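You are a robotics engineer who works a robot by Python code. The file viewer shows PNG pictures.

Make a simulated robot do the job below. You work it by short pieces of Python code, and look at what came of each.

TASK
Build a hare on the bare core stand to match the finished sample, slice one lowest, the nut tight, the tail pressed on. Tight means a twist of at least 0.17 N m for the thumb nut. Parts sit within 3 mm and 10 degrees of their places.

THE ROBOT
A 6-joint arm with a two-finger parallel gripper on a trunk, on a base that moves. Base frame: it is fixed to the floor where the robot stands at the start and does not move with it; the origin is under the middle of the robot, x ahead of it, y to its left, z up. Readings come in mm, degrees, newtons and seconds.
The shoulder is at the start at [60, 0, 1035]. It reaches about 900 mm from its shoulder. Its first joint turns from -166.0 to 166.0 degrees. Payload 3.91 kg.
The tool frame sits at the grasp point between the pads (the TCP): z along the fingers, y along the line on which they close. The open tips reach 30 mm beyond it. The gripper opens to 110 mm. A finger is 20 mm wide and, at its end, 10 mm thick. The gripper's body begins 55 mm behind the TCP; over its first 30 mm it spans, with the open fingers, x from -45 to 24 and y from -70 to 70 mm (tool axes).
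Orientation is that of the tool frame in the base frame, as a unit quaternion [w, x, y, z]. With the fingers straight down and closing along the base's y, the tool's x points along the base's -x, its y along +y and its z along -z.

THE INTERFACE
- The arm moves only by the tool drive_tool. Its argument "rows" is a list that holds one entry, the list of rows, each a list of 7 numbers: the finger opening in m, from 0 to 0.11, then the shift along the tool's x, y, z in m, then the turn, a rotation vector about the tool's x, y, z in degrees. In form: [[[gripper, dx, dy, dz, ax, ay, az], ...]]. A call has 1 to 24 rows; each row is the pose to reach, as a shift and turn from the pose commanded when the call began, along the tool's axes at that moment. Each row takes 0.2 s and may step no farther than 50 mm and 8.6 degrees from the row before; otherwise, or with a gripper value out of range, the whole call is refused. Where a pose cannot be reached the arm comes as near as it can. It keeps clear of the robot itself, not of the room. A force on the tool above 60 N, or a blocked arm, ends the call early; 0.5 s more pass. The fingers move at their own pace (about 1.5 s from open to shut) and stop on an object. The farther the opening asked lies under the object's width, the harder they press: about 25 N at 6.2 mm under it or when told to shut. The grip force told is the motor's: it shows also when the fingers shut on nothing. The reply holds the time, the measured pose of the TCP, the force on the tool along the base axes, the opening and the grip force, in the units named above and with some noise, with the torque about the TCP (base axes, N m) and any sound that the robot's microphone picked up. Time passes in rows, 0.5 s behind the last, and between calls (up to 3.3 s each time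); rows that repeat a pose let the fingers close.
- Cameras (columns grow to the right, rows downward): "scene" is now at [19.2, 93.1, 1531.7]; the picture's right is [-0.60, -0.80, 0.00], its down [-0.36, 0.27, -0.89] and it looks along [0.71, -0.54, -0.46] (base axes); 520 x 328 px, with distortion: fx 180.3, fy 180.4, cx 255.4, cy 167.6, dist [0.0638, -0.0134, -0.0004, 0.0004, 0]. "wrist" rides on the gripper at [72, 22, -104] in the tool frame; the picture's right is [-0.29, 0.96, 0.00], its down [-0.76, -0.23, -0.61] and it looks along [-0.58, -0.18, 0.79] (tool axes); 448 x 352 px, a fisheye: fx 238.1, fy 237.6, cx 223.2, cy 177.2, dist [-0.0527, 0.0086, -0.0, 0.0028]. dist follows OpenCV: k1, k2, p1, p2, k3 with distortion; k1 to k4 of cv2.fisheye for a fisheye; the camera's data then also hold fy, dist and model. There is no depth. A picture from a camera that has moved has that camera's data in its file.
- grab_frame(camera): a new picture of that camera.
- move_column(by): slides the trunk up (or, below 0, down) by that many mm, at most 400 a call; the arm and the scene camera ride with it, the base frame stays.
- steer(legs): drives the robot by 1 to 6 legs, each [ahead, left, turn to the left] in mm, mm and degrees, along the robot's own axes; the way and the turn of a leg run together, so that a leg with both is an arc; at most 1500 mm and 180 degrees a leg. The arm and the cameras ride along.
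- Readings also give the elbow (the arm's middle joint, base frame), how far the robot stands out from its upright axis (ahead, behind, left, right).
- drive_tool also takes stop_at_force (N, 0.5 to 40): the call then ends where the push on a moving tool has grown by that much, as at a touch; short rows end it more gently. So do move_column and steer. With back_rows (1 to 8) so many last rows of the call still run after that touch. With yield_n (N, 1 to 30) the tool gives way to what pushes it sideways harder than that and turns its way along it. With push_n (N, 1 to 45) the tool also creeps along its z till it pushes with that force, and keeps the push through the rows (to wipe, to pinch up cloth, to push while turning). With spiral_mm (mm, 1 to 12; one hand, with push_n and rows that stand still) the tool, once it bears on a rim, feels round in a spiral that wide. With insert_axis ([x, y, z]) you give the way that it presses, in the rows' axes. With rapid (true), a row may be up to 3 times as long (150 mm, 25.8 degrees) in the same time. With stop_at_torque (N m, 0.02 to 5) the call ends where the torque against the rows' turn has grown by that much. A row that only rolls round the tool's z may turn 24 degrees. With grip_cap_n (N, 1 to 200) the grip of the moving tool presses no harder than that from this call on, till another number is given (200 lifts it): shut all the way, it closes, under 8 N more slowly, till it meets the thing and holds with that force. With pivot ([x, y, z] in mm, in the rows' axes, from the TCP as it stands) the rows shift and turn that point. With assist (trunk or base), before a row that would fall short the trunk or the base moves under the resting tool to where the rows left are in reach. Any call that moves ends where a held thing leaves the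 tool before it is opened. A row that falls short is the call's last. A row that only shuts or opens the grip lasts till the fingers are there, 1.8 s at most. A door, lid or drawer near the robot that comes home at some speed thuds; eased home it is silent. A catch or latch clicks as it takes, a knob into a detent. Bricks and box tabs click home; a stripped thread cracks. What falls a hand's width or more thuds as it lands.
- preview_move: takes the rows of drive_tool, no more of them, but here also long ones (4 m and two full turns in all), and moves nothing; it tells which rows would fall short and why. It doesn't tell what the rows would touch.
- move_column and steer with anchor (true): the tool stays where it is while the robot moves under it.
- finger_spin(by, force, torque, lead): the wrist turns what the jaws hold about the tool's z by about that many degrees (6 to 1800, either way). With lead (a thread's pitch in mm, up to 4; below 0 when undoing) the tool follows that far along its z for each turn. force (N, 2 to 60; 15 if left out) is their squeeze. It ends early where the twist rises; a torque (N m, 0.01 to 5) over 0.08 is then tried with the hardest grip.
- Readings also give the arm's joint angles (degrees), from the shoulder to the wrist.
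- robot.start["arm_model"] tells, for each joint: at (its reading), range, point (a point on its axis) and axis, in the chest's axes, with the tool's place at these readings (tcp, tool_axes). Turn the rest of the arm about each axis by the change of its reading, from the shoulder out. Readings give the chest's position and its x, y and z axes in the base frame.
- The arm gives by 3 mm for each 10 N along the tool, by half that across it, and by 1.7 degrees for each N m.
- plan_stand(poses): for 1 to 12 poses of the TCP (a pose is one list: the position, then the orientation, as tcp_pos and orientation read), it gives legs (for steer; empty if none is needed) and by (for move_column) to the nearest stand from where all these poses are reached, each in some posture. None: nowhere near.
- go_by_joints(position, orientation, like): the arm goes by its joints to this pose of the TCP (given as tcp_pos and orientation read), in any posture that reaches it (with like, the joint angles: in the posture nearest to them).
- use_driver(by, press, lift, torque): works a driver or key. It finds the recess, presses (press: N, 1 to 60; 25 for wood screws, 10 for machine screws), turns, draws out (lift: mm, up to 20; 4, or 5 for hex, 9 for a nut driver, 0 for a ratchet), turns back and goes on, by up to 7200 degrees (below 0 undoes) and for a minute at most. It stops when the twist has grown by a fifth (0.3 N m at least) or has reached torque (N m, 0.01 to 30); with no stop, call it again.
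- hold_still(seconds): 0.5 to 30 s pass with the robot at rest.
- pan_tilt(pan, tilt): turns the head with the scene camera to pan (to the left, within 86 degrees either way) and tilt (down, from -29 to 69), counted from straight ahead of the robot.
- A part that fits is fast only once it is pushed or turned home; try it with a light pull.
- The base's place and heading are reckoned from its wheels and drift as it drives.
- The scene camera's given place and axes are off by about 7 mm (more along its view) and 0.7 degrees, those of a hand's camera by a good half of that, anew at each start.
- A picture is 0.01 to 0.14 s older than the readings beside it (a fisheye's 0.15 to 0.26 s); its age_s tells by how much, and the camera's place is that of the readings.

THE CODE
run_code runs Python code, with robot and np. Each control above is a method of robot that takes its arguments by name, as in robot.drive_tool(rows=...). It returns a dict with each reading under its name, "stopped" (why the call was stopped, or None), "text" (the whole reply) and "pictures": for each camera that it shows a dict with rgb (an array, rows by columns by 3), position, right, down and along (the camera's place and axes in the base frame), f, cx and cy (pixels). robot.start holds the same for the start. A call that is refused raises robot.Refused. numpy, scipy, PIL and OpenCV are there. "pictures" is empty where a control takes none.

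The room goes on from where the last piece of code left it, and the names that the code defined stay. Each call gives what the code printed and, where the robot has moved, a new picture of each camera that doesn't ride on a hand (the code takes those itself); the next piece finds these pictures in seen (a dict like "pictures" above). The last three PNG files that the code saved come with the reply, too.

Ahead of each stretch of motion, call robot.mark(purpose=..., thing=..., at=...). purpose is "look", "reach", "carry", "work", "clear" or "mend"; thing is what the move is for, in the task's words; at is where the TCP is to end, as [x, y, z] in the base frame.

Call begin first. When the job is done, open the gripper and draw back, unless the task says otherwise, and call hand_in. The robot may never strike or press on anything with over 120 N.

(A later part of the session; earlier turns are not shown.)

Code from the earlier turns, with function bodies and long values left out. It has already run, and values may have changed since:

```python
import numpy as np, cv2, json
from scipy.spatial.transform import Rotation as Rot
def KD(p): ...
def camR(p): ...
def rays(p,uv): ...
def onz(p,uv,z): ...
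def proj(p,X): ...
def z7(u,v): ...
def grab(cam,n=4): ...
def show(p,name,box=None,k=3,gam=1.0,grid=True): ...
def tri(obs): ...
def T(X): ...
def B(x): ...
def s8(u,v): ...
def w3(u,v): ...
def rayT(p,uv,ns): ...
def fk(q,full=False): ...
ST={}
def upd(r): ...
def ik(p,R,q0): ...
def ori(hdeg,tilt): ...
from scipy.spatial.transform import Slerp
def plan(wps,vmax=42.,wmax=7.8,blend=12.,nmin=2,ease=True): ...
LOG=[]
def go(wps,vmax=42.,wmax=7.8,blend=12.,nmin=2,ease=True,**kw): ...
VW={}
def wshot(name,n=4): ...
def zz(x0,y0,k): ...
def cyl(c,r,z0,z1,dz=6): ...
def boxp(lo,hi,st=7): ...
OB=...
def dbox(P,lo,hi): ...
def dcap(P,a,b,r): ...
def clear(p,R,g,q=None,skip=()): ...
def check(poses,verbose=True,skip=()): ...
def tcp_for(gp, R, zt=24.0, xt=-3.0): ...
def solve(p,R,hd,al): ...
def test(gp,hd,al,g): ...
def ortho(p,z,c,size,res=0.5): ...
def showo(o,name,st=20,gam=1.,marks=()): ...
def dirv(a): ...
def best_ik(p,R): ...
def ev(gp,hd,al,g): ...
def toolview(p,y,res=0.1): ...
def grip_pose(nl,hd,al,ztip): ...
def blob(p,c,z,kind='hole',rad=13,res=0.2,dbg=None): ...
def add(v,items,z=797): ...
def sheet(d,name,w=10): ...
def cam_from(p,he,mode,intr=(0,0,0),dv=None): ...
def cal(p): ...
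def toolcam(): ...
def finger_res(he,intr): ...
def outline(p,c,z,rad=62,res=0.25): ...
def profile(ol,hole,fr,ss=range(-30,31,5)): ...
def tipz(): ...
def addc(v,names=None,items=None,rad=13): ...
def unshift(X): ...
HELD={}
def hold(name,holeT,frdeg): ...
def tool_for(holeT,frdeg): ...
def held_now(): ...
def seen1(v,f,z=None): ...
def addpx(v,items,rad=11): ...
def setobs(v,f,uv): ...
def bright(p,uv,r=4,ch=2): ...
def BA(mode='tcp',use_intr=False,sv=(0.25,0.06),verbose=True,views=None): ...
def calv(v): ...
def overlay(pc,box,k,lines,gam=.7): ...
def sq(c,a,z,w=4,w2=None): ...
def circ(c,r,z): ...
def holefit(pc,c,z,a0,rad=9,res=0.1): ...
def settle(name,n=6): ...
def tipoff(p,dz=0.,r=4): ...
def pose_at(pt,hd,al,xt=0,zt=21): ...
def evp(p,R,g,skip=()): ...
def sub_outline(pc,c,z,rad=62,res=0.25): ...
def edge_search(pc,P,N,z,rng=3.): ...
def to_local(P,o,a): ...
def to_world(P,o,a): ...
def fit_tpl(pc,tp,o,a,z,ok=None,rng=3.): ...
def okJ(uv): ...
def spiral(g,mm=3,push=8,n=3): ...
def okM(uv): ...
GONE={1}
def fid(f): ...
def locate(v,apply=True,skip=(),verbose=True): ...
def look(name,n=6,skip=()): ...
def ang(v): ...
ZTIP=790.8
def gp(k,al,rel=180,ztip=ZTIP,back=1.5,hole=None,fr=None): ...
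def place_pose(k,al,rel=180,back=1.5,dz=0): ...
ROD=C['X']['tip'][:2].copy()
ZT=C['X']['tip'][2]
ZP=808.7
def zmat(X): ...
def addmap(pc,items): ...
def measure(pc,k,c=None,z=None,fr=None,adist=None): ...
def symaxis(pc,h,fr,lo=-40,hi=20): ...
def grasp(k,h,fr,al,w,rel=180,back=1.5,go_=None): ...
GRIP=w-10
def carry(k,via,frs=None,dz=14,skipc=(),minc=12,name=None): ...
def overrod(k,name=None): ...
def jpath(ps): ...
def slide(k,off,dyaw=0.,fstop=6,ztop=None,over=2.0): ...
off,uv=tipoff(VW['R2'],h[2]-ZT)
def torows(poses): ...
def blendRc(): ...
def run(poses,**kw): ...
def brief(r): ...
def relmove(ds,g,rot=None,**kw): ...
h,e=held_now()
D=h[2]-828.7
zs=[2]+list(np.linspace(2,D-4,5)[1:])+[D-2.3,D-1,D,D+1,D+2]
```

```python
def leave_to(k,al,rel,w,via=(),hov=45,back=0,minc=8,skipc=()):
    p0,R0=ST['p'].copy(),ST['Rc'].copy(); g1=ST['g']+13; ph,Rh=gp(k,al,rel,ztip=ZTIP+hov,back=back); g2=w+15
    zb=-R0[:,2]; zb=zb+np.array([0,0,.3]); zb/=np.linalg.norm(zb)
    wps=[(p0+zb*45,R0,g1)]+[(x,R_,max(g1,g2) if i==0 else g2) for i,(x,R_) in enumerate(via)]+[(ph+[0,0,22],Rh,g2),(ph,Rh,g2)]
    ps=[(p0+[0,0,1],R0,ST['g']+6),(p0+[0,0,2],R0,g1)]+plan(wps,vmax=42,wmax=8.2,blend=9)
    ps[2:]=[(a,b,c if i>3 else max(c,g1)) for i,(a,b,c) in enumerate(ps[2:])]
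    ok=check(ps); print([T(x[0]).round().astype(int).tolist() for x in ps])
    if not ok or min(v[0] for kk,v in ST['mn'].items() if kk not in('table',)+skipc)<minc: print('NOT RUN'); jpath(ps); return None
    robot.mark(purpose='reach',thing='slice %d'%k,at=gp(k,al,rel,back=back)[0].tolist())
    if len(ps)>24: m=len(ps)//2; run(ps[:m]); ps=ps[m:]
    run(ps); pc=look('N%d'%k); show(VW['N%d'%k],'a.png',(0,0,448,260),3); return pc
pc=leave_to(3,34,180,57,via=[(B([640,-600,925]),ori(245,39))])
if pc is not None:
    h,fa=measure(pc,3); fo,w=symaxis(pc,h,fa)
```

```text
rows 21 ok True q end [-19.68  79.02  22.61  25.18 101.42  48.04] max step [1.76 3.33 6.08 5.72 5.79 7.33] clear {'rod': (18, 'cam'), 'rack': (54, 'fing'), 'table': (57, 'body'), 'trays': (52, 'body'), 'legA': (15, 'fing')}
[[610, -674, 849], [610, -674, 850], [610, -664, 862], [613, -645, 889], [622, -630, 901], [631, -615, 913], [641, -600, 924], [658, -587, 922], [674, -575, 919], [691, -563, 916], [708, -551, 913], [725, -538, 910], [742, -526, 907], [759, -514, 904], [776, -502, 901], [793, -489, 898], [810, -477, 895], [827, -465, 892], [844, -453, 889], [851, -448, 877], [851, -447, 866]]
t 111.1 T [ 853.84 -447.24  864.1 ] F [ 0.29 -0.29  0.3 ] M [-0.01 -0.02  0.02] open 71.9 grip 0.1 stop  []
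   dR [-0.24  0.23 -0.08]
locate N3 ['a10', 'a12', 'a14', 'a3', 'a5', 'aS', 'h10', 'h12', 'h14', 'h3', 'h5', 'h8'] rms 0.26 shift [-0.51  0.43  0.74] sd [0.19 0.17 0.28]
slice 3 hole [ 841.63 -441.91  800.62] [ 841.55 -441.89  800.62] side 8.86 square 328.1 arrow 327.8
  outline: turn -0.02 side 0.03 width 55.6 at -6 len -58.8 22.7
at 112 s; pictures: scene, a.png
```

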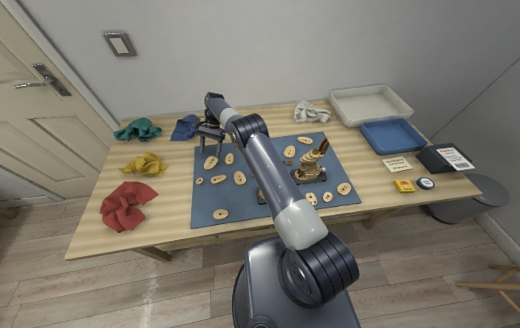

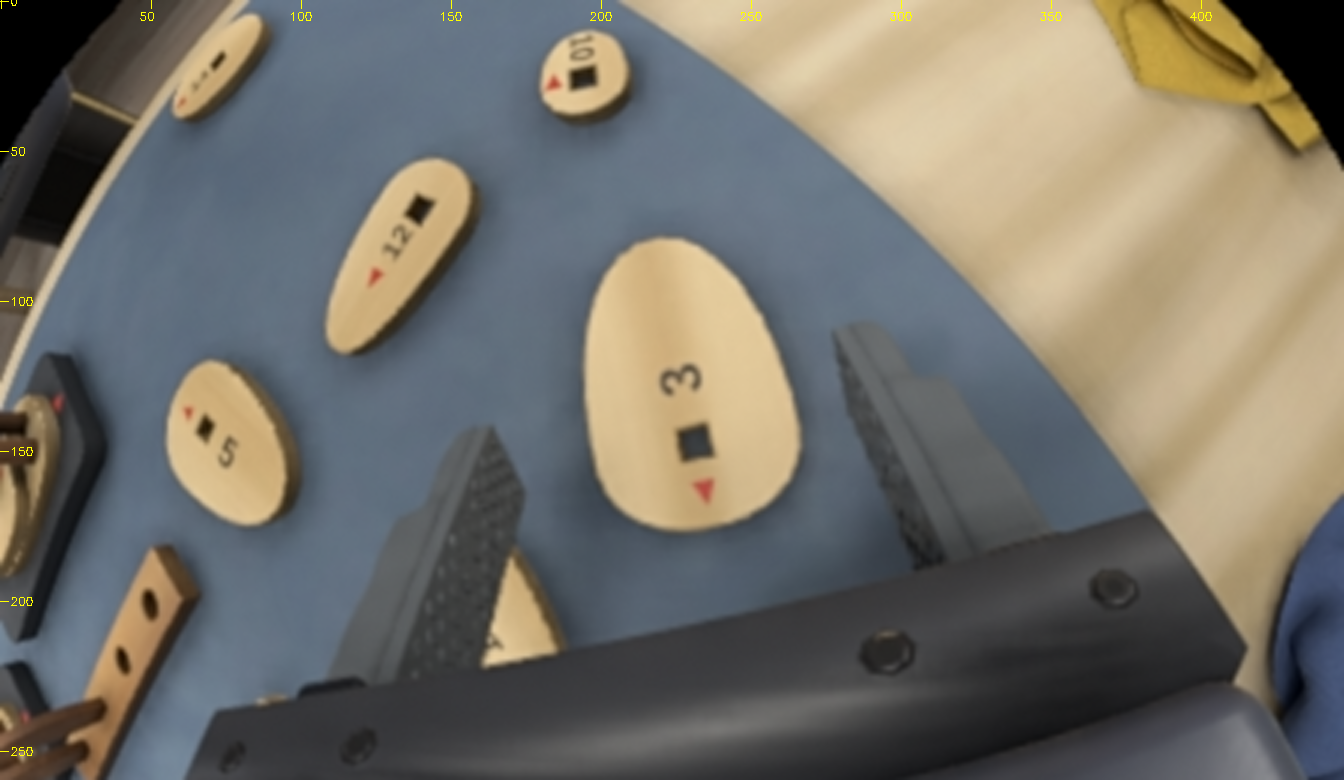

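```python
def pick(k,h,fr,al,w,rel=180,back=0.5,go_=None):
    global GRIP
    pc=grasp(k,h,fr,al,w,rel,back,go_); h2,fa2=measure(pc,k,h,fr=fr); GRIP=w-10
    show(VW['G%d'%k],'a.png',(120,40,340,230),3)
    assert ST['r']['finger_force']>12 and abs(ST['g']-w)<4,(ST['g'],w)
    GONE.add(k); f=fr+((fa2-fa+180)%360-180); hold(k,h2,f); return h2,f
h2,f=pick(3,h,fo,34,w)
pc=carry(3,[(h2+[-5,-4,25],f+3),([760,-530,905],10),([650,-645,1003],75)])
```

```text
rows 7 ok True q end [-19.62  81.69  24.94  25.61  96.02  47.64] max step [0.09 0.79 1.42 0.17 2.03 0.25] clear {'table': (41, 'body'), 'trays': (35, 'body')}
t 113.6 T [ 849.28 -447.02  820.2 ] F [ 0.07 -0.28  0.6 ] M [-0.01  0.04 -0.03] open 54.8 grip 22.7 stop  ['mean force: [-0.02, -0.22, -0.09]']
   dR [-0.18  0.08 -0.33]
locate G3 ['a12', 'a14', 'a5', 'h12', 'h14', 'h5'] rms 0.24 shift [-0.28  0.06  0.54] sd [0.26 0.24 0.34]
F [-0.01  0.11  0.02] tipz 790.0849588050667
slice 3 hole [ 841.19 -442.35  800.62] [ 841.28 -442.22  800.62] side 9.13 square 326.3 arrow 326.9
rows 18 ok True q end [-28.77  16.92 107.78 -31.16  74.66 -49.01] max step [0.9  5.42 8.04 4.03 5.36 7.15] clear {'rod': (19, 'fing'), 'table': (56, 'body'), 'trays': (43, 'body')}
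[[838, -445, 817], [824, -459, 838], [809, -475, 853], [795, -491, 868], [780, -507, 884], [766, -523, 899], [752, -538, 912], [739, -552, 923], [725, -566, 935], [712, -580, 947], [699, -594, 958], [686, -607, 970], [674, -621, 982], [661, -634, 993], [646, -649, 1002], [626, -670, 1000], [613, -683, 994], [611, -685, 986]]
t 118.9 T [ 612.19 -676.8  1006.5 ] F [-0.39  0.71 -0.6 ] M [-0.01 -0.01  0.  ] open 54.8 grip 22.7 stop  []
   dR [0.18 0.02 0.13]
locate R3 ['a15', 'a4', 'a7', 'a8', 'h15', 'h4', 'h7', 'h8', 'h9'] rms 0.09 shift [-1.15  0.52 -0.27] sd [0.43 0.48 0.41]
held [ 611.22 -685.63  985.87] [89.09  0.03  0.2 ] blob [ 2.99 -0.12  0.  ] rod-held [-0.3   0.59] F [ 0.09  0.06 -0.41]
at 119 s; pictures: scene, a.png, b.png
```

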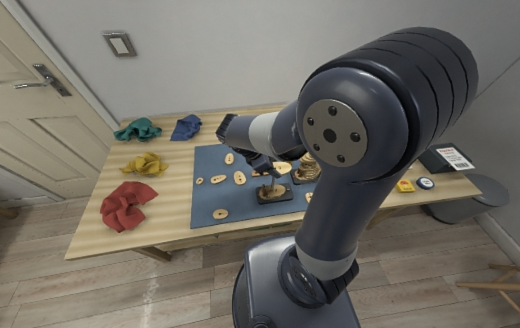

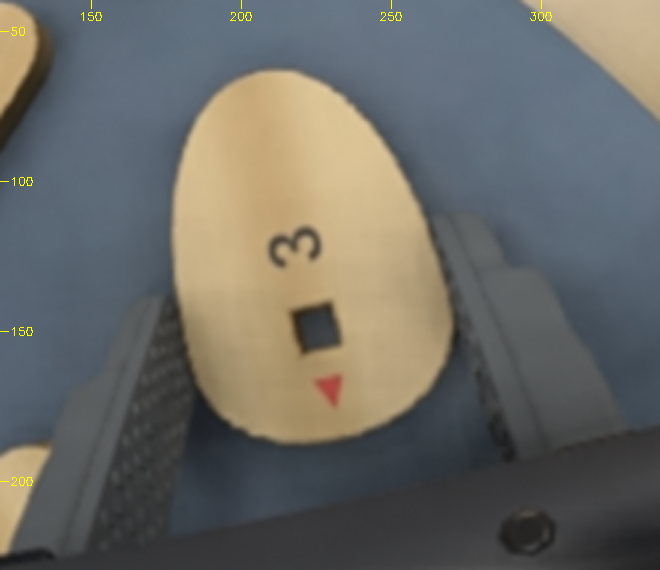

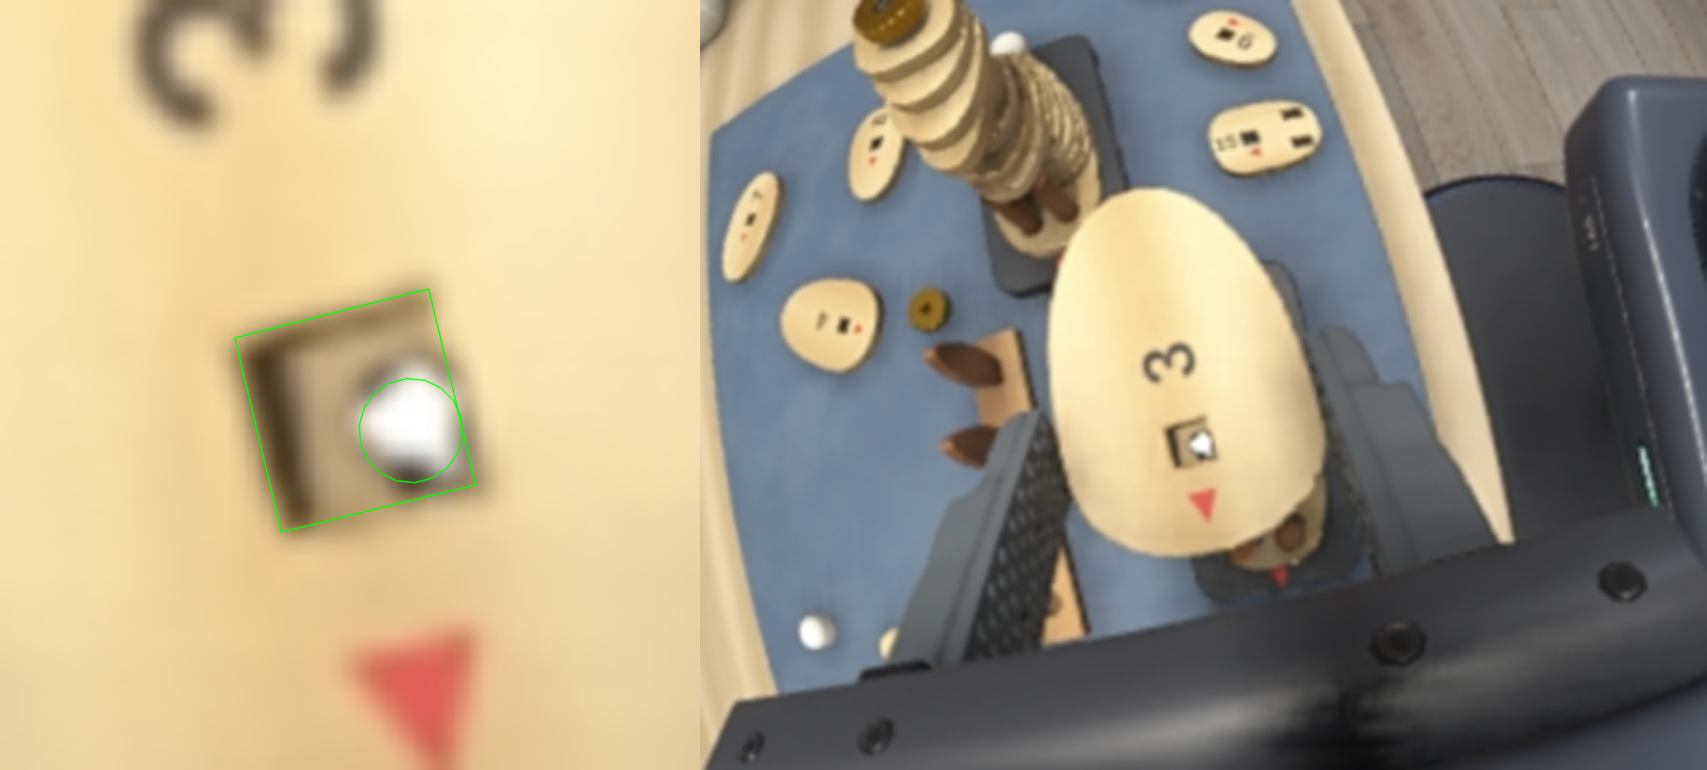

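```python
h,e=held_now(); off,uv=tipoff(VW['R3'],h[2]-ZT); print(off,uv,ROD-h[:2])
r=slide(3,.6*off+.4*(ROD-h[:2])+[.2,0],fstop=6.5)
```

```text
[-0.58  0.05] [229.05 149.36] [-0.3   0.59]
t 127.5 T [ 611.79 -677.26  858.5 ] F [-1.23  0.87  1.1 ] M [0.02 0.03 0.  ] open 54.8 grip 21.9 stop stopped in row 21: the force on the tool changed by as much as was ask []
   dR [ 0.08  0.07 -0.07]
locate S3 ['a7', 'a8', 'aS', 'h7', 'h8'] rms 0.11 shift [-0.83  0.14 -0.07] sd [0.45 0.45 0.53]
top [ 611.11 -686.15  838.29] wanted 838.7 [89.07  0.08  0.1 ] F [-0.99  0.08  1.47] rows [  1.6   3.6   5.6   9.1  18.4  20.4  22.4  24.9  39.7  54.4  69.2  84.   98.8 113.6 128.4 143.2 144.9 146.2 147.2 148.2 149.2]
at 128 s; pictures: scene, a.png
```

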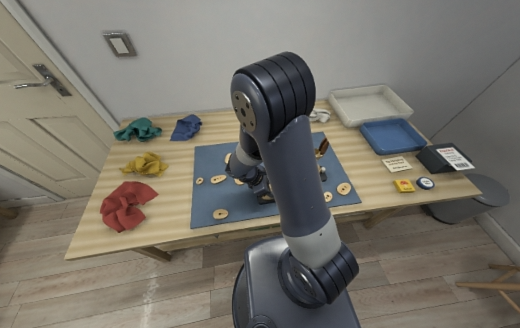

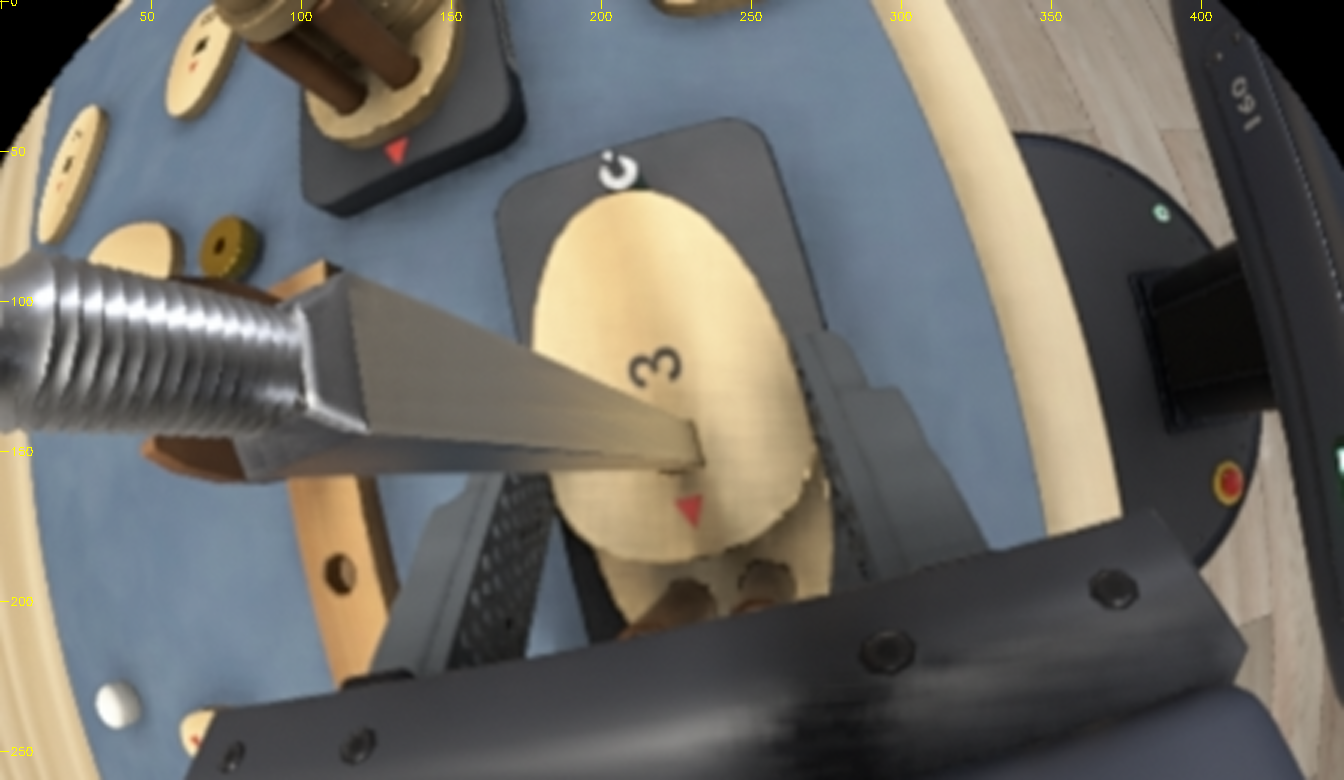

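```python
for k in(4,5,6):
  for rel,als in((0,(22,26,30)),(180,(26,30,34))):
    for al in als: print(k,rel,al,evp(*gp(k,al,rel,back=1),68),evp(*gp(k,al,rel,ztip=ZTIP+45,back=1),68),evp(*place_pose(k,al,rel,back=1),66))
```

```text
4 0 22 (array([13., 67., 52.,  6., 82., 14.]), {}) (array([13., 63., 52.,  6., 86., 15.]), {}) (array([  9.,  30., 118.,  35.,  41.,  52.]), {'rod': (4, 'body'), 'sample': (30, 'body'), 'legA': (27, 'fing')})
4 0 26 (array([13., 70., 48.,  7., 88., 14.]), {}) (array([13., 66., 48.,  7., 92., 15.]), {}) (array([ 11.,  32., 118.,  39.,  43.,  46.]), {'rod': (9, 'body'), 'sample': (24, 'body'), 'legA': (27, 'fing')})
4 0 30 (array([14., 73., 43.,  8., 93., 14.]), {}) (array([14., 68., 43.,  8., 97., 15.]), {}) (array([ 14.,  33., 117.,  42.,  46.,  41.]), {'rod': (14, 'body'), 'sample': (18, 'body'), 'legA': (27, 'fing')})
4 180 26 (array([   6.,   49.,   95.,  -40.,   15., -120.]), {'sample': (1, 'body'), 'rack': (13, 'body')}) (array([   6.,   43.,   95.,  -30.,   20., -131.]), {'sample': (3, 'body'), 'rack': (33, 'body')}) (array([-24.,  33., 114., -33.,  48., -41.]), {'rod': (7, 'body'), 'legA': (23, 'fing')})
4 180 30 (array([  5.,  49.,  97., -64.,  13., -96.]), {'sample': (-2, 'body'), 'rack': (6, 'body')}) (array([   5.,   43.,   98.,  -45.,   16., -115.]), {'sample': (-1, 'body'), 'rack': (28, 'body')}) (array([-26.,  35., 113., -35.,  51., -37.]), {'rod': (12, 'body'), 'legA': (22, 'fing')})
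4 180 34 (array([  5.,  49., 100., -92.,  13., -67.]), {'sample': (-8, 'body'), 'rack': (-2, 'body')}) (array([  5.,  43., 100., -68.,  15., -92.]), {'sample': (-3, 'body'), 'rack': (23, 'body')}) (array([-28.,  37., 112., -37.,  55., -34.]), {'rod': (17, 'body'), 'legA': (21, 'fing')})
5 0 22 (array([-21.,  56.,  77.,   4.,  69.,   7.]), {'rack': (11, 'fing')}) (array([-21.,  51.,  77.,   3.,  74.,   7.]), {'rack': (34, 'fing')}) (array([  9.,  29., 118.,  33.,  42.,  53.]), {'rod': (3, 'body'), 'sample': (30, 'body'), 'legA': (27, 'fing')})
5 0 26 (array([-21.,  58.,  74.,   4.,  74.,   7.]), {'rack': (11, 'fing')}) (array([-21.,  53.,  74.,   4.,  79.,   7.]), {'rack': (33, 'fing')}) (array([ 11.,  30., 118.,  38.,  45.,  48.]), {'rod': (8, 'body'), 'sample': (24, 'body'), 'legA': (27, 'fing')})
5 0 30 (array([-20.,  60.,  70.,   4.,  79.,   6.]), {'rack': (11, 'fing')}) (array([-20.,  55.,  70.,   4.,  84.,   7.]), {'rack': (33, 'fing')}) (array([ 14.,  31., 117.,  41.,  48.,  43.]), {'rod': (14, 'body'), 'sample': (18, 'body'), 'legA': (26, 'fing')})
5 180 26 (array([ -26.,   42.,  114., -103.,    6.,  -65.]), {'rod': (31, 'body'), 'rack': (11, 'fing'), 'legA': (12, 'body')}) (array([ -26.,   34.,  114.,  -43.,    9., -125.]), {'rod': (31, 'body'), 'rack': (33, 'fing')}) (array([-24.,  32., 114., -32.,  50., -42.]), {'rod': (6, 'body'), 'legA': (26, 'fing')})
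5 180 30 (array([ -26.,   42.,  116., -138.,   11.,  -28.]), {'rod': (28, 'body'), 'rack': (11, 'fing'), 'legA': (6, 'body')}) (array([-26.,  34., 117., -91.,   7., -76.]), {'rod': (28, 'body'), 'rack': (33, 'fing'), 'legA': (31, 'body')}) (array([-26.,  33., 113., -34.,  53., -39.]), {'rod': (12, 'body'), 'legA': (25, 'fing')})
5 180 34 (array([ -27.,   43.,  119., -151.,   17.,  -16.]), {'rod': (26, 'body'), 'rack': (11, 'fing'), 'legA': (-1, 'body')}) (array([ -27.,   35.,  119., -130.,   11.,  -37.]), {'rod': (26, 'body'), 'rack': (33, 'fing'), 'legA': (25, 'body')}) (array([-28.,  35., 112., -37.,  56., -35.]), {'rod': (17, 'body'), 'legA': (24, 'fing')})
6 0 22 (array([46., 52., 86.,  4., 64.,  7.]), {'sample': (34, 'body')}) (array([46., 47., 86.,  4., 69.,  8.]), {}) (array([  9.,  27., 118.,  32.,  44.,  55.]), {'rod': (4, 'body'), 'sample': (32, 'body'), 'legA': (27, 'fing')})
6 0 26 (array([46., 54., 82.,  5., 69.,  7.]), {}) (array([46., 49., 83.,  4., 74.,  8.]), {}) (array([ 11.,  28., 118.,  36.,  46.,  49.]), {'rod': (9, 'body'), 'sample': (24, 'body'), 'legA': (27, 'fing')})
6 0 30 (array([47., 56., 79.,  5., 74.,  7.]), {}) (array([47., 51., 80.,  5., 79.,  7.]), {}) (array([ 14.,  30., 117.,  40.,  49.,  44.]), {'rod': (14, 'body'), 'sample': (18, 'body'), 'legA': (27, 'fing')})
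6 180 26 (array([  40.,   40.,  121., -129.,    9.,  -36.]), {'sample': (11, 'body')}) (array([ 40.,  31., 121., -67.,   8., -98.]), {'sample': (30, 'fing')}) (array([-24.,  30., 114., -31.,  51., -44.]), {'rod': (7, 'body'), 'legA': (29, 'fing')})
6 180 30 (array([  39.,   41.,  123., -146.,   15.,  -19.]), {'sample': (12, 'body')}) (array([  39.,   31.,  123., -113.,    9.,  -52.]), {'sample': (30, 'fing')}) (array([-26.,  32., 113., -34.,  54., -40.]), {'rod': (12, 'body'), 'legA': (29, 'fing')})
6 180 34 (array([  38.,   42.,  125., -153.,   22.,  -11.]), {'sample': (12, 'body')}) (array([  38.,   32.,  126., -136.,   14.,  -28.]), {'sample': (30, 'fing')}) (array([-28.,  34., 112., -36.,  57., -36.]), {'rod': (17, 'body'), 'legA': (28, 'fing')})
at 128 s; pictures: none, as the robot has not moved
```

```python
pc=leave_to(4,27,0,54,via=[(B([645,-620,925]),ori(250,33)),(B([765,-700,945]),ori(195,29))],back=1)
if pc is not None:
    h,fa=measure(pc,4); fo,w=symaxis(pc,h,fa)
```

```text
rows 21 ok True q end [13.34 66.27 46.72  7.16 93.11 14.49] max step [3.72 2.96 6.04 4.91 6.28 4.43] clear {'rod': (12, 'cam'), 'rack': (26, 'fing'), 'legA': (16, 'fing')}
[[611, -677, 859], [611, -677, 860], [611, -669, 874], [615, -653, 902], [628, -638, 912], [641, -624, 922], [657, -628, 927], [674, -639, 930], [690, -650, 933], [707, -661, 935], [724, -673, 938], [741, -684, 941], [757, -695, 944], [770, -711, 940], [781, -733, 931], [791, -754, 921], [801, -775, 912], [811, -797, 903], [821, -818, 893], [825, -827, 878], [825, -827, 867]]
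t 133.7 T [ 826.87 -827.71  866.6 ] F [ 0.17 -0.69 -1.2 ] M [-0.01  0.02  0.03] open 68.7 grip 0.0 stop  []
   dR [0.1  0.02 0.12]
locate N4 ['a4', 'a6', 'aS', 'h4', 'h6', 'a11'] rms 0.22 shift [-0.83  0.63  0.06] sd [0.28 0.2  0.28]
slice 4 hole [ 816.87 -822.13  799.91] [ 817.01 -822.22  799.91] side 8.83 square 147.2 arrow 148.6
  outline: turn -0.70 side 0.05 width 53.5 at -4 len -54.9 24.1
at 134 s; pictures: scene, a.png
```

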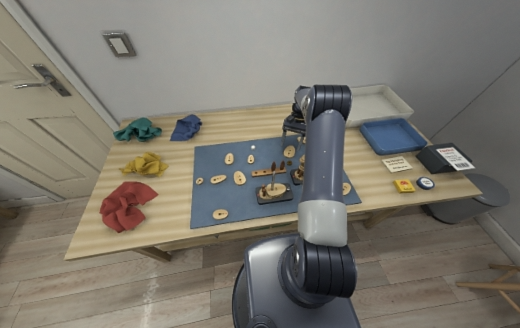

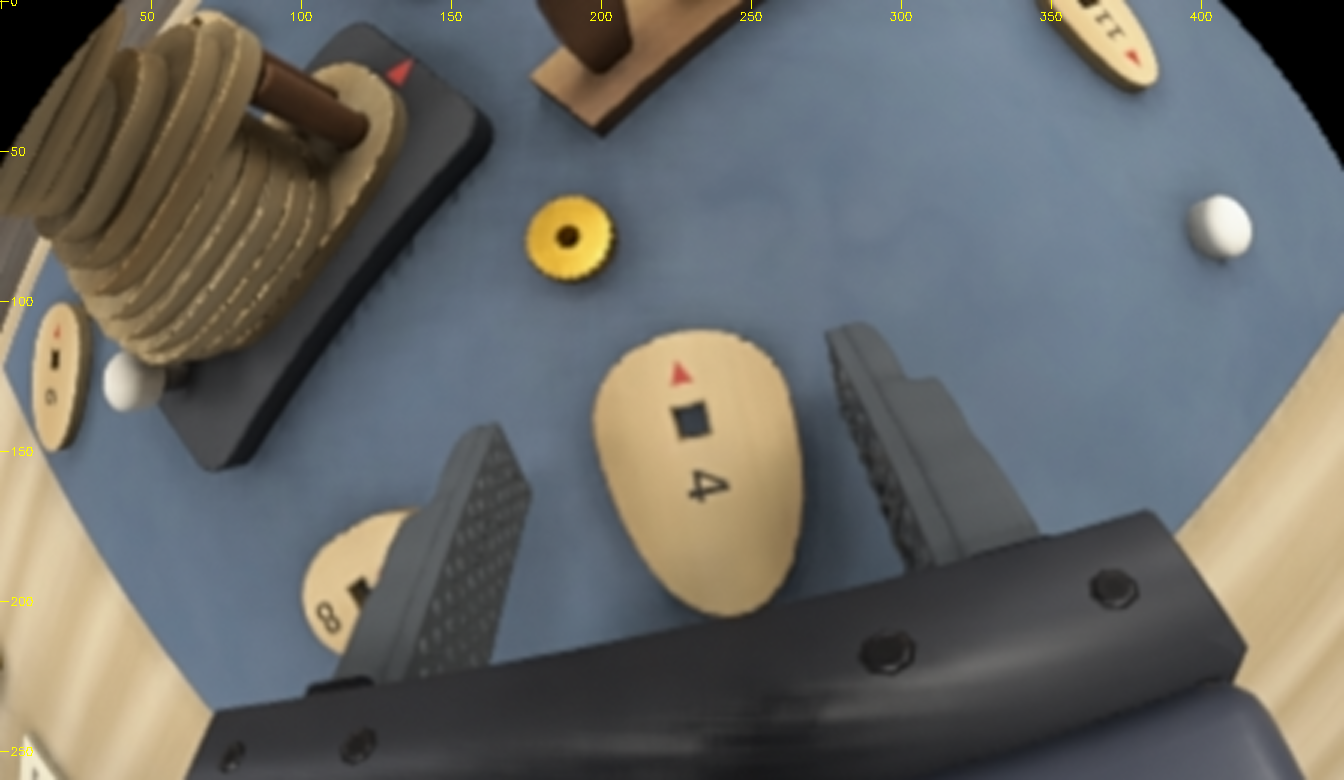

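```python
h2,f=pick(4,h,fo,27,w,rel=0,back=1)
pc=carry(4,[(h2+[0,3,28],f-2),([775,-755,925],125),([665,-695,1003],98)])
```

```text
rows 8 ok True q end [13.61 70.26 47.16  7.55 88.54 14.82] max step [0.14 0.94 0.26 0.1  1.07 0.18] clear {'sample': (43, 'arm'), 'table': (49, 'body')}
t 136.4 T [ 825.58 -828.09  821.9 ] F [-0.12  0.19  0.6 ] M [ 0.03 -0.01  0.  ] open 52.9 grip 22.6 stop  ['mean force: [0.06, 0.49, 0.55]']
   dR [ 0.09  0.03 -0.15]
locate G4 ['a8', 'aS', 'h8'] rms 0.42 shift [-0.32  0.98 -0.04] sd [0.3 0.3 0.3]
F [0.18 0.04 0.3 ] tipz 790.5594482488249
slice 4 hole [ 816.95 -822.03  799.91] [ 817.01 -822.07  799.91] side 8.76 square 148.7 arrow 149.0
rows 11 ok True q end [ 12.22  11.28 111.54  29.08  66.35  63.37] max step [0.66 7.53 8.41 3.02 3.65 6.52] clear {'rod': (18, 'fing'), 'sample': (29, 'body'), 'rack': (36, 'fing')}
[[817, -820, 817], [807, -804, 850], [794, -784, 881], [780, -763, 912], [758, -746, 937], [729, -730, 957], [701, -714, 978], [672, -699, 997], [637, -690, 1000], [615, -686, 994], [611, -685, 986]]
t 140.2 T [ 609.92 -695.23 1006.6 ] F [-0.04 -1.03 -0.2 ] M [0.   0.   0.01] open 52.9 grip 22.7 stop  []
   dR [-0.04  0.19 -0.11]
locate R4 ['a14', 'a5', 'h14', 'h5', 'h11', 'a11', 'h13', 'a13'] rms 0.15 shift [ 0.38 -0.2  -0.27] sd [0.46 0.41 0.35]
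held [ 610.36 -685.76  984.28] [89.08  0.14 -0.06] blob [-3.49  0.79  0.  ] rod-held [0.56 0.72] F [ 0.17  0.43 -0.23]
at 141 s; pictures: scene, a.png, b.png
```

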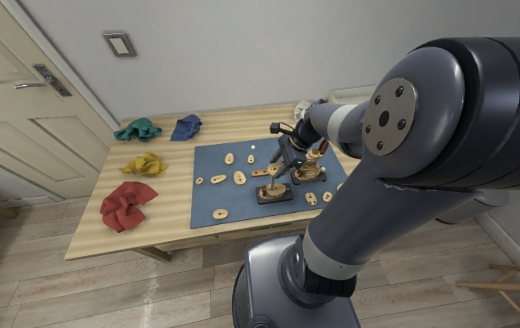

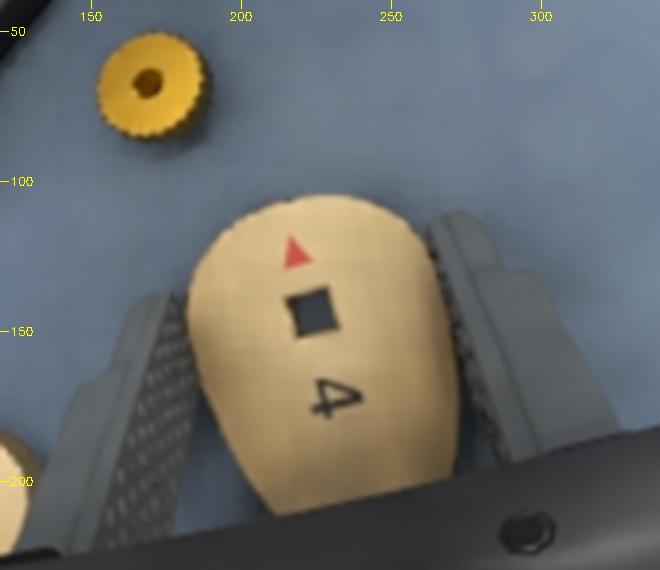

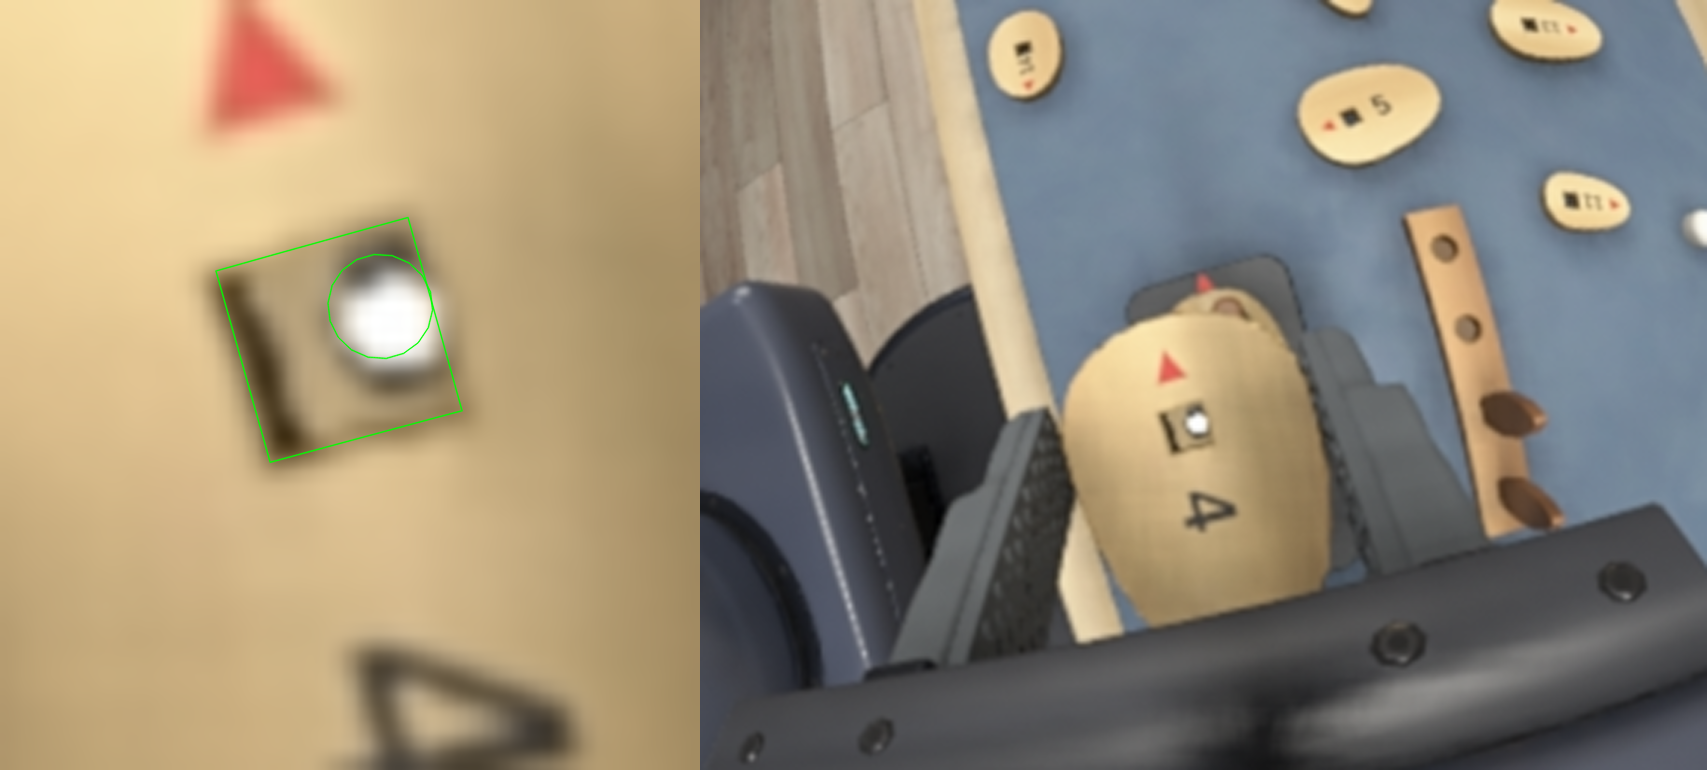

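```python
def slidecheck(k):
    h,e=held_now(); D=h[2]-ZP-10*k
    ok=check([(ST['p']-[0,0,z],ST['R'],ST['g']) for z in np.linspace(0,D,10)]); return ok and min(v[0] for v in ST['mn'].values())>=5
def auto_off(k,wt=.6):
    h,e=held_now(); off,uv=tipoff(VW['R%d'%k],h[2]-ZT); print('tip',off,uv,'map',ROD-h[:2])
    assert np.linalg.norm(off-(ROD-h[:2]))<1.6
    return wt*off+(1-wt)*(ROD-h[:2])
if slidecheck(4): r=slide(4,auto_off(4),fstop=6.5)
```

```text
rows 10 ok True q end [ 12.11  32.04 118.08  40.06  43.67  44.91] max step [0.12 2.68 1.21 1.85 2.6  2.61] clear {'rod': (10, 'body'), 'sample': (21, 'body'), 'rack': (42, 'body'), 'legA': (22, 'fing')}
tip [ 0.89 -0.19] [227.53 142.55] map [0.56 0.72]
t 148.2 T [ 611.21 -694.85  870.6 ] F [-2.12 -1.16  0.5 ] M [-0.04  0.    0.06] open 52.9 grip 22.4 stop  []
   dR [-0.04  0.17 -0.1 ]
locate S4 ['h11', 'a11'] rms 0.28 shift [-0.14 -0.07 -0.38] sd [0.48 0.52 0.65]
top [ 611.1  -685.24  848.27] wanted 848.7 [89.1   0.21 -0.05] F [-1.39 -1.01  0.26] rows [  0.2   2.    4.    7.5  16.8  18.8  20.8  23.3  38.8  54.2  69.7  85.2 100.6 116.1 131.6 133.3 134.6 135.6 136.6 137.6]
at 149 s; pictures: scene, a.png
```

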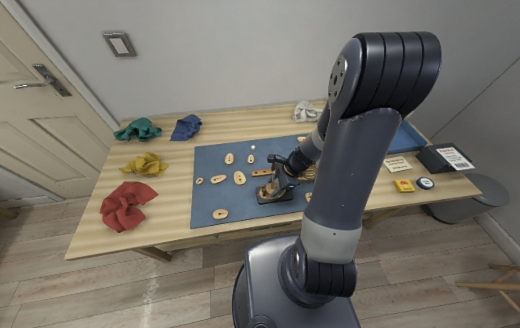

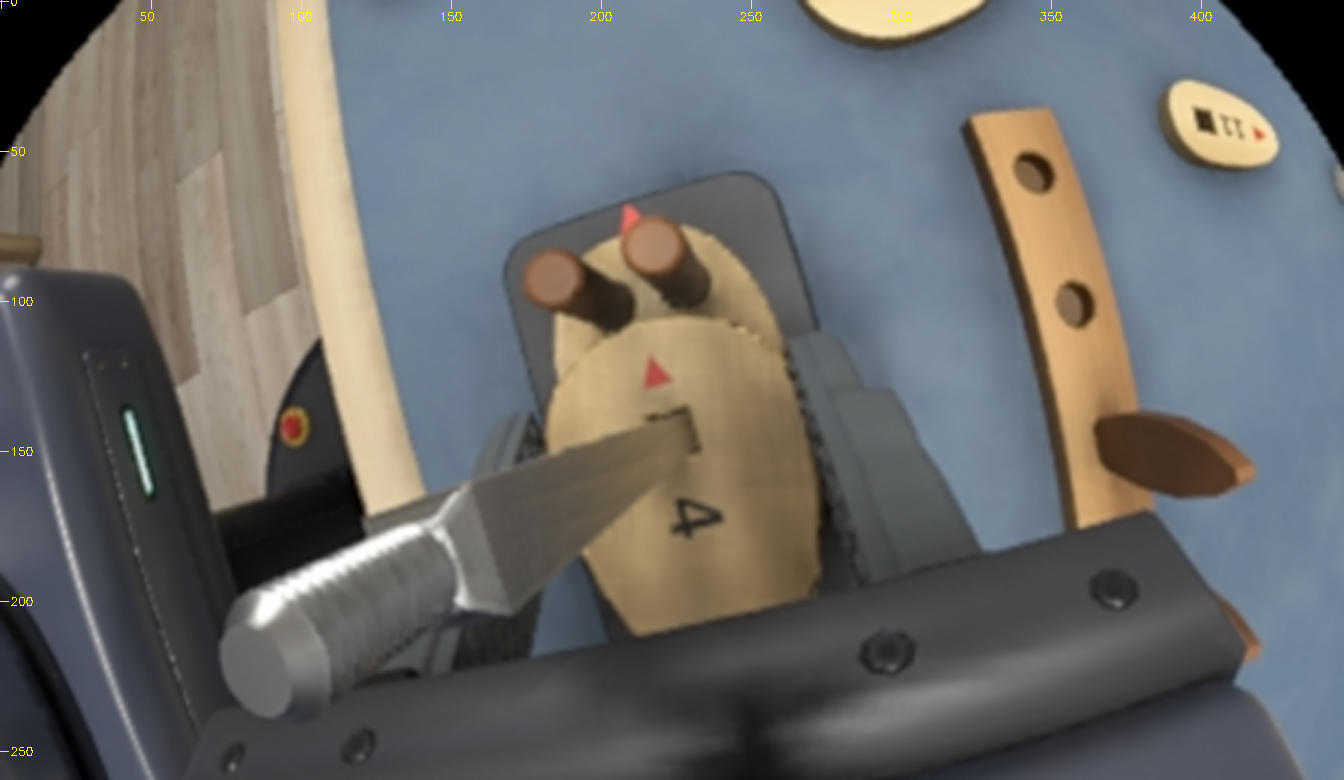

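```python
def leave_to(k,al,rel,w,via=(),hov=45,back=0,minc=8,skipc=(),first=None,pose=None,name=None,thing=None,g2=None):
    p0,R0=ST['p'].copy(),ST['Rc'].copy(); g1=ST['g']+13; g2=g2 or w+15
    ph,Rh=gp(k,al,rel,ztip=ZTIP+hov,back=back) if pose is None else pose
    zb=-R0[:,2]+np.array([0,0,.3]); zb/=np.linalg.norm(zb)
    wps=[(p0+(zb*45 if first is None else B(first)),R0,g1)]+[(x,R_,max(g1,g2) if i==0 else g2) for i,(x,R_) in enumerate(via)]+[(ph+[0,0,22],Rh,g2),(ph,Rh,g2)]
    ps=[(p0+[0,0,1],R0,ST['g']+6),(p0+[0,0,2],R0,g1)]+plan(wps,vmax=42,wmax=8.2,blend=9)
    ps[2:]=[(a,b,c if i>3 else max(c,g1)) for i,(a,b,c) in enumerate(ps[2:])]
    fine=[(a[0]*(1-u)+b[0]*u,Slerp([0,1],Rot.from_matrix([a[1],b[1]]))(u).as_matrix(),a[2]*(1-u)+b[2]*u) for a,b in zip(ps[:-1],ps[1:]) for u in(.5,1)]
    ok=check(fine); print(len(ps),[T(x[0]).round().astype(int).tolist() for x in ps])
    if not ok or min(v[0] for kk,v in ST['mn'].items() if kk not in('table',)+skipc)<minc: print('NOT RUN'); jpath(ps); return None
    robot.mark(purpose='reach',thing=thing or 'slice %d'%k,at=(ph-[0,0,hov]).tolist())
    if len(ps)>24: m=len(ps)//2; run(ps[:m]); ps=ps[m:]
    name=name or 'N%d'%k
    run(ps); pc=look(name); show(VW[name],'a.png',(0,0,448,260),3); return pc
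OB['stack']=np.r_[boxp((582,-743,809),(640,-660,848))]
pc=leave_to(5,27,0,50,first=(0,-6,140),via=[(B([655,-650,1015]),ori(118,27))],back=1,skipc=('stack',))
if pc is not None:
    h,fa=measure(pc,5); fo,w=symaxis(pc,h,fa)
```

```text
rows 40 ok True q end [-20.54  53.71  72.96   3.98  80.06   7.01] max step [1.64 3.31 1.98 2.13 3.39 2.98] clear {'rod': (10, 'body'), 'sample': (21, 'body'), 'rack': (34, 'fing'), 'legA': (25, 'fing'), 'stack': (2, 'fing')}
21 [[611, -695, 871], [611, -695, 872], [611, -696, 888], [611, -697, 927], [611, -699, 966], [612, -700, 1003], [621, -689, 1011], [632, -676, 1013], [644, -663, 1014], [655, -650, 1014], [662, -640, 1001], [668, -631, 988], [674, -622, 975], [681, -612, 961], [687, -603, 948], [693, -593, 935], [700, -584, 922], [706, -575, 908], [712, -565, 895], [715, -561, 878], [715, -561, 867]]
t 154.1 T [ 716.47 -560.21  867.9 ] F [ 0.49 -0.54 -0.7 ] M [ 0.02 -0.01  0.  ] open 65.9 grip 0.0 stop  []
   dR [-0.33  0.15 -0.07]
locate N5 ['a10', 'a12', 'a5', 'h12', 'h15', 'h5', 'h7', 'h8'] rms 0.17 shift [-0.09 -0.52 -0.84] sd [0.19 0.27 0.21]
slice 5 hole [ 705.59 -562.83  800.45] [ 705.53 -562.9   800.45] side 8.74 square 191.1 arrow 191.6
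  outline: turn -0.35 side 0.01 width 49.7 at -4 len -49.7 24.9
at 155 s; pictures: scene, a.png
```

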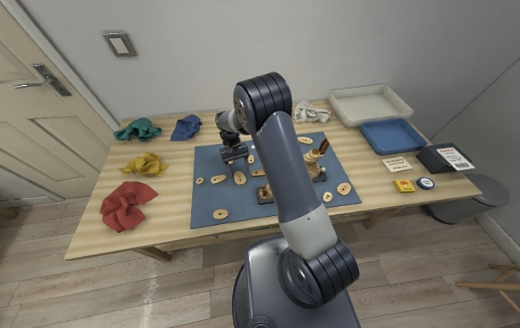

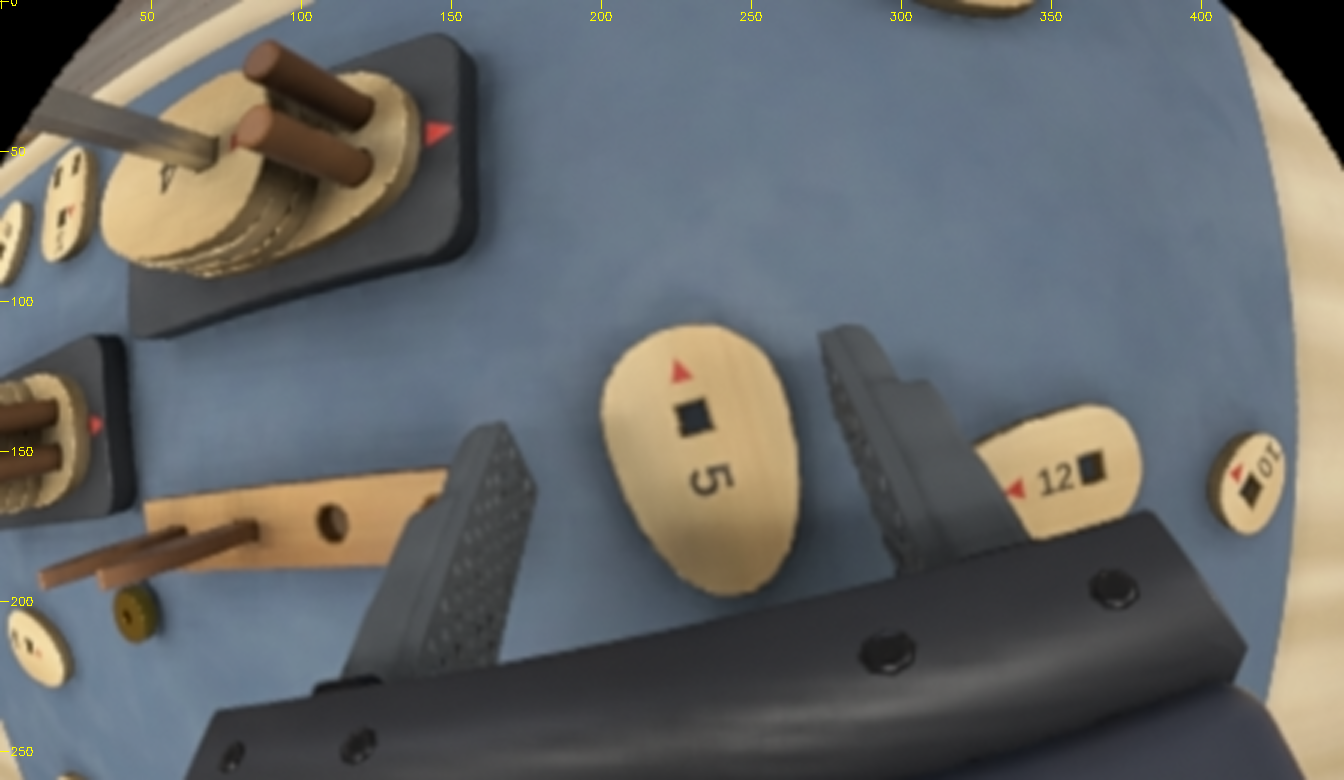

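```python
h2,f=pick(5,h,fo,27,w,rel=0,back=1,go_=w+13)
pc=carry(5,[(h2+[0,0,30],f-3),([680,-600,930],145),([635,-660,1003],102)])
```

```text
rows 8 ok True q end [-20.65  58.44  73.08   3.64  75.23   5.9 ] max step [0.05 1.1  0.11 0.09 1.17 0.38] clear {'rack': (13, 'fing'), 'table': (50, 'body')}
t 156.7 T [ 715.25 -560.86  821.9 ] F [ 0.1   0.17 -0.3 ] M [-0.01  0.03 -0.01] open 48.7 grip 23.0 stop  ['mean force: [0.17, -0.21, 0.41]']
   dR [-0.02  0.06 -0.21]
locate G5 ['a7', 'h7'] rms 0.08 shift [-0.35 -0.03 -0.3 ] sd [0.72 0.61 0.57]
F [ 0.08 -0.25  0.34] tipz 790.3276452536198
slice 5 hole [ 705.92 -562.53  800.45] [ 705.99 -562.53  800.45] side 8.96 square 187.4 arrow 191.6
rows 16 ok True q end [ 12.17  11.41 111.46  29.03  66.49  63.18] max step [3.43 3.76 4.22 2.45 2.5  4.7 ] clear {'rod': (16, 'fing'), 'rack': (26, 'fing')}
[[706, -563, 817], [703, -567, 842], [698, -573, 859], [693, -579, 876], [689, -586, 893], [685, -592, 910], [681, -599, 927], [673, -608, 940], [665, -619, 953], [658, -629, 966], [650, -639, 978], [642, -650, 991], [634, -661, 1002], [620, -675, 1000], [612, -684, 994], [611, -685, 986]]
t 161.4 T [ 610.83 -692.98 1006.4 ] F [ 0.15 -0.33  0.  ] M [ 0.01 -0.03  0.01] open 48.7 grip 22.4 stop  []
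   dR [ 0.07  0.12 -0.15]
locate R5 ['a14', 'h14', 'h11', 'a11', 'h13', 'a13'] rms 0.17 shift [-0.19 -0.66  0.96] sd [0.48 0.44 0.35]
held [ 610.68 -684.51  986.22] [89.06  0.1   0.08] blob [-3.1  -0.28  0.  ] rod-held [ 0.24 -0.53] F [-0.07 -0.19 -0.24]
at 162 s; pictures: scene, a.png, b.png
```

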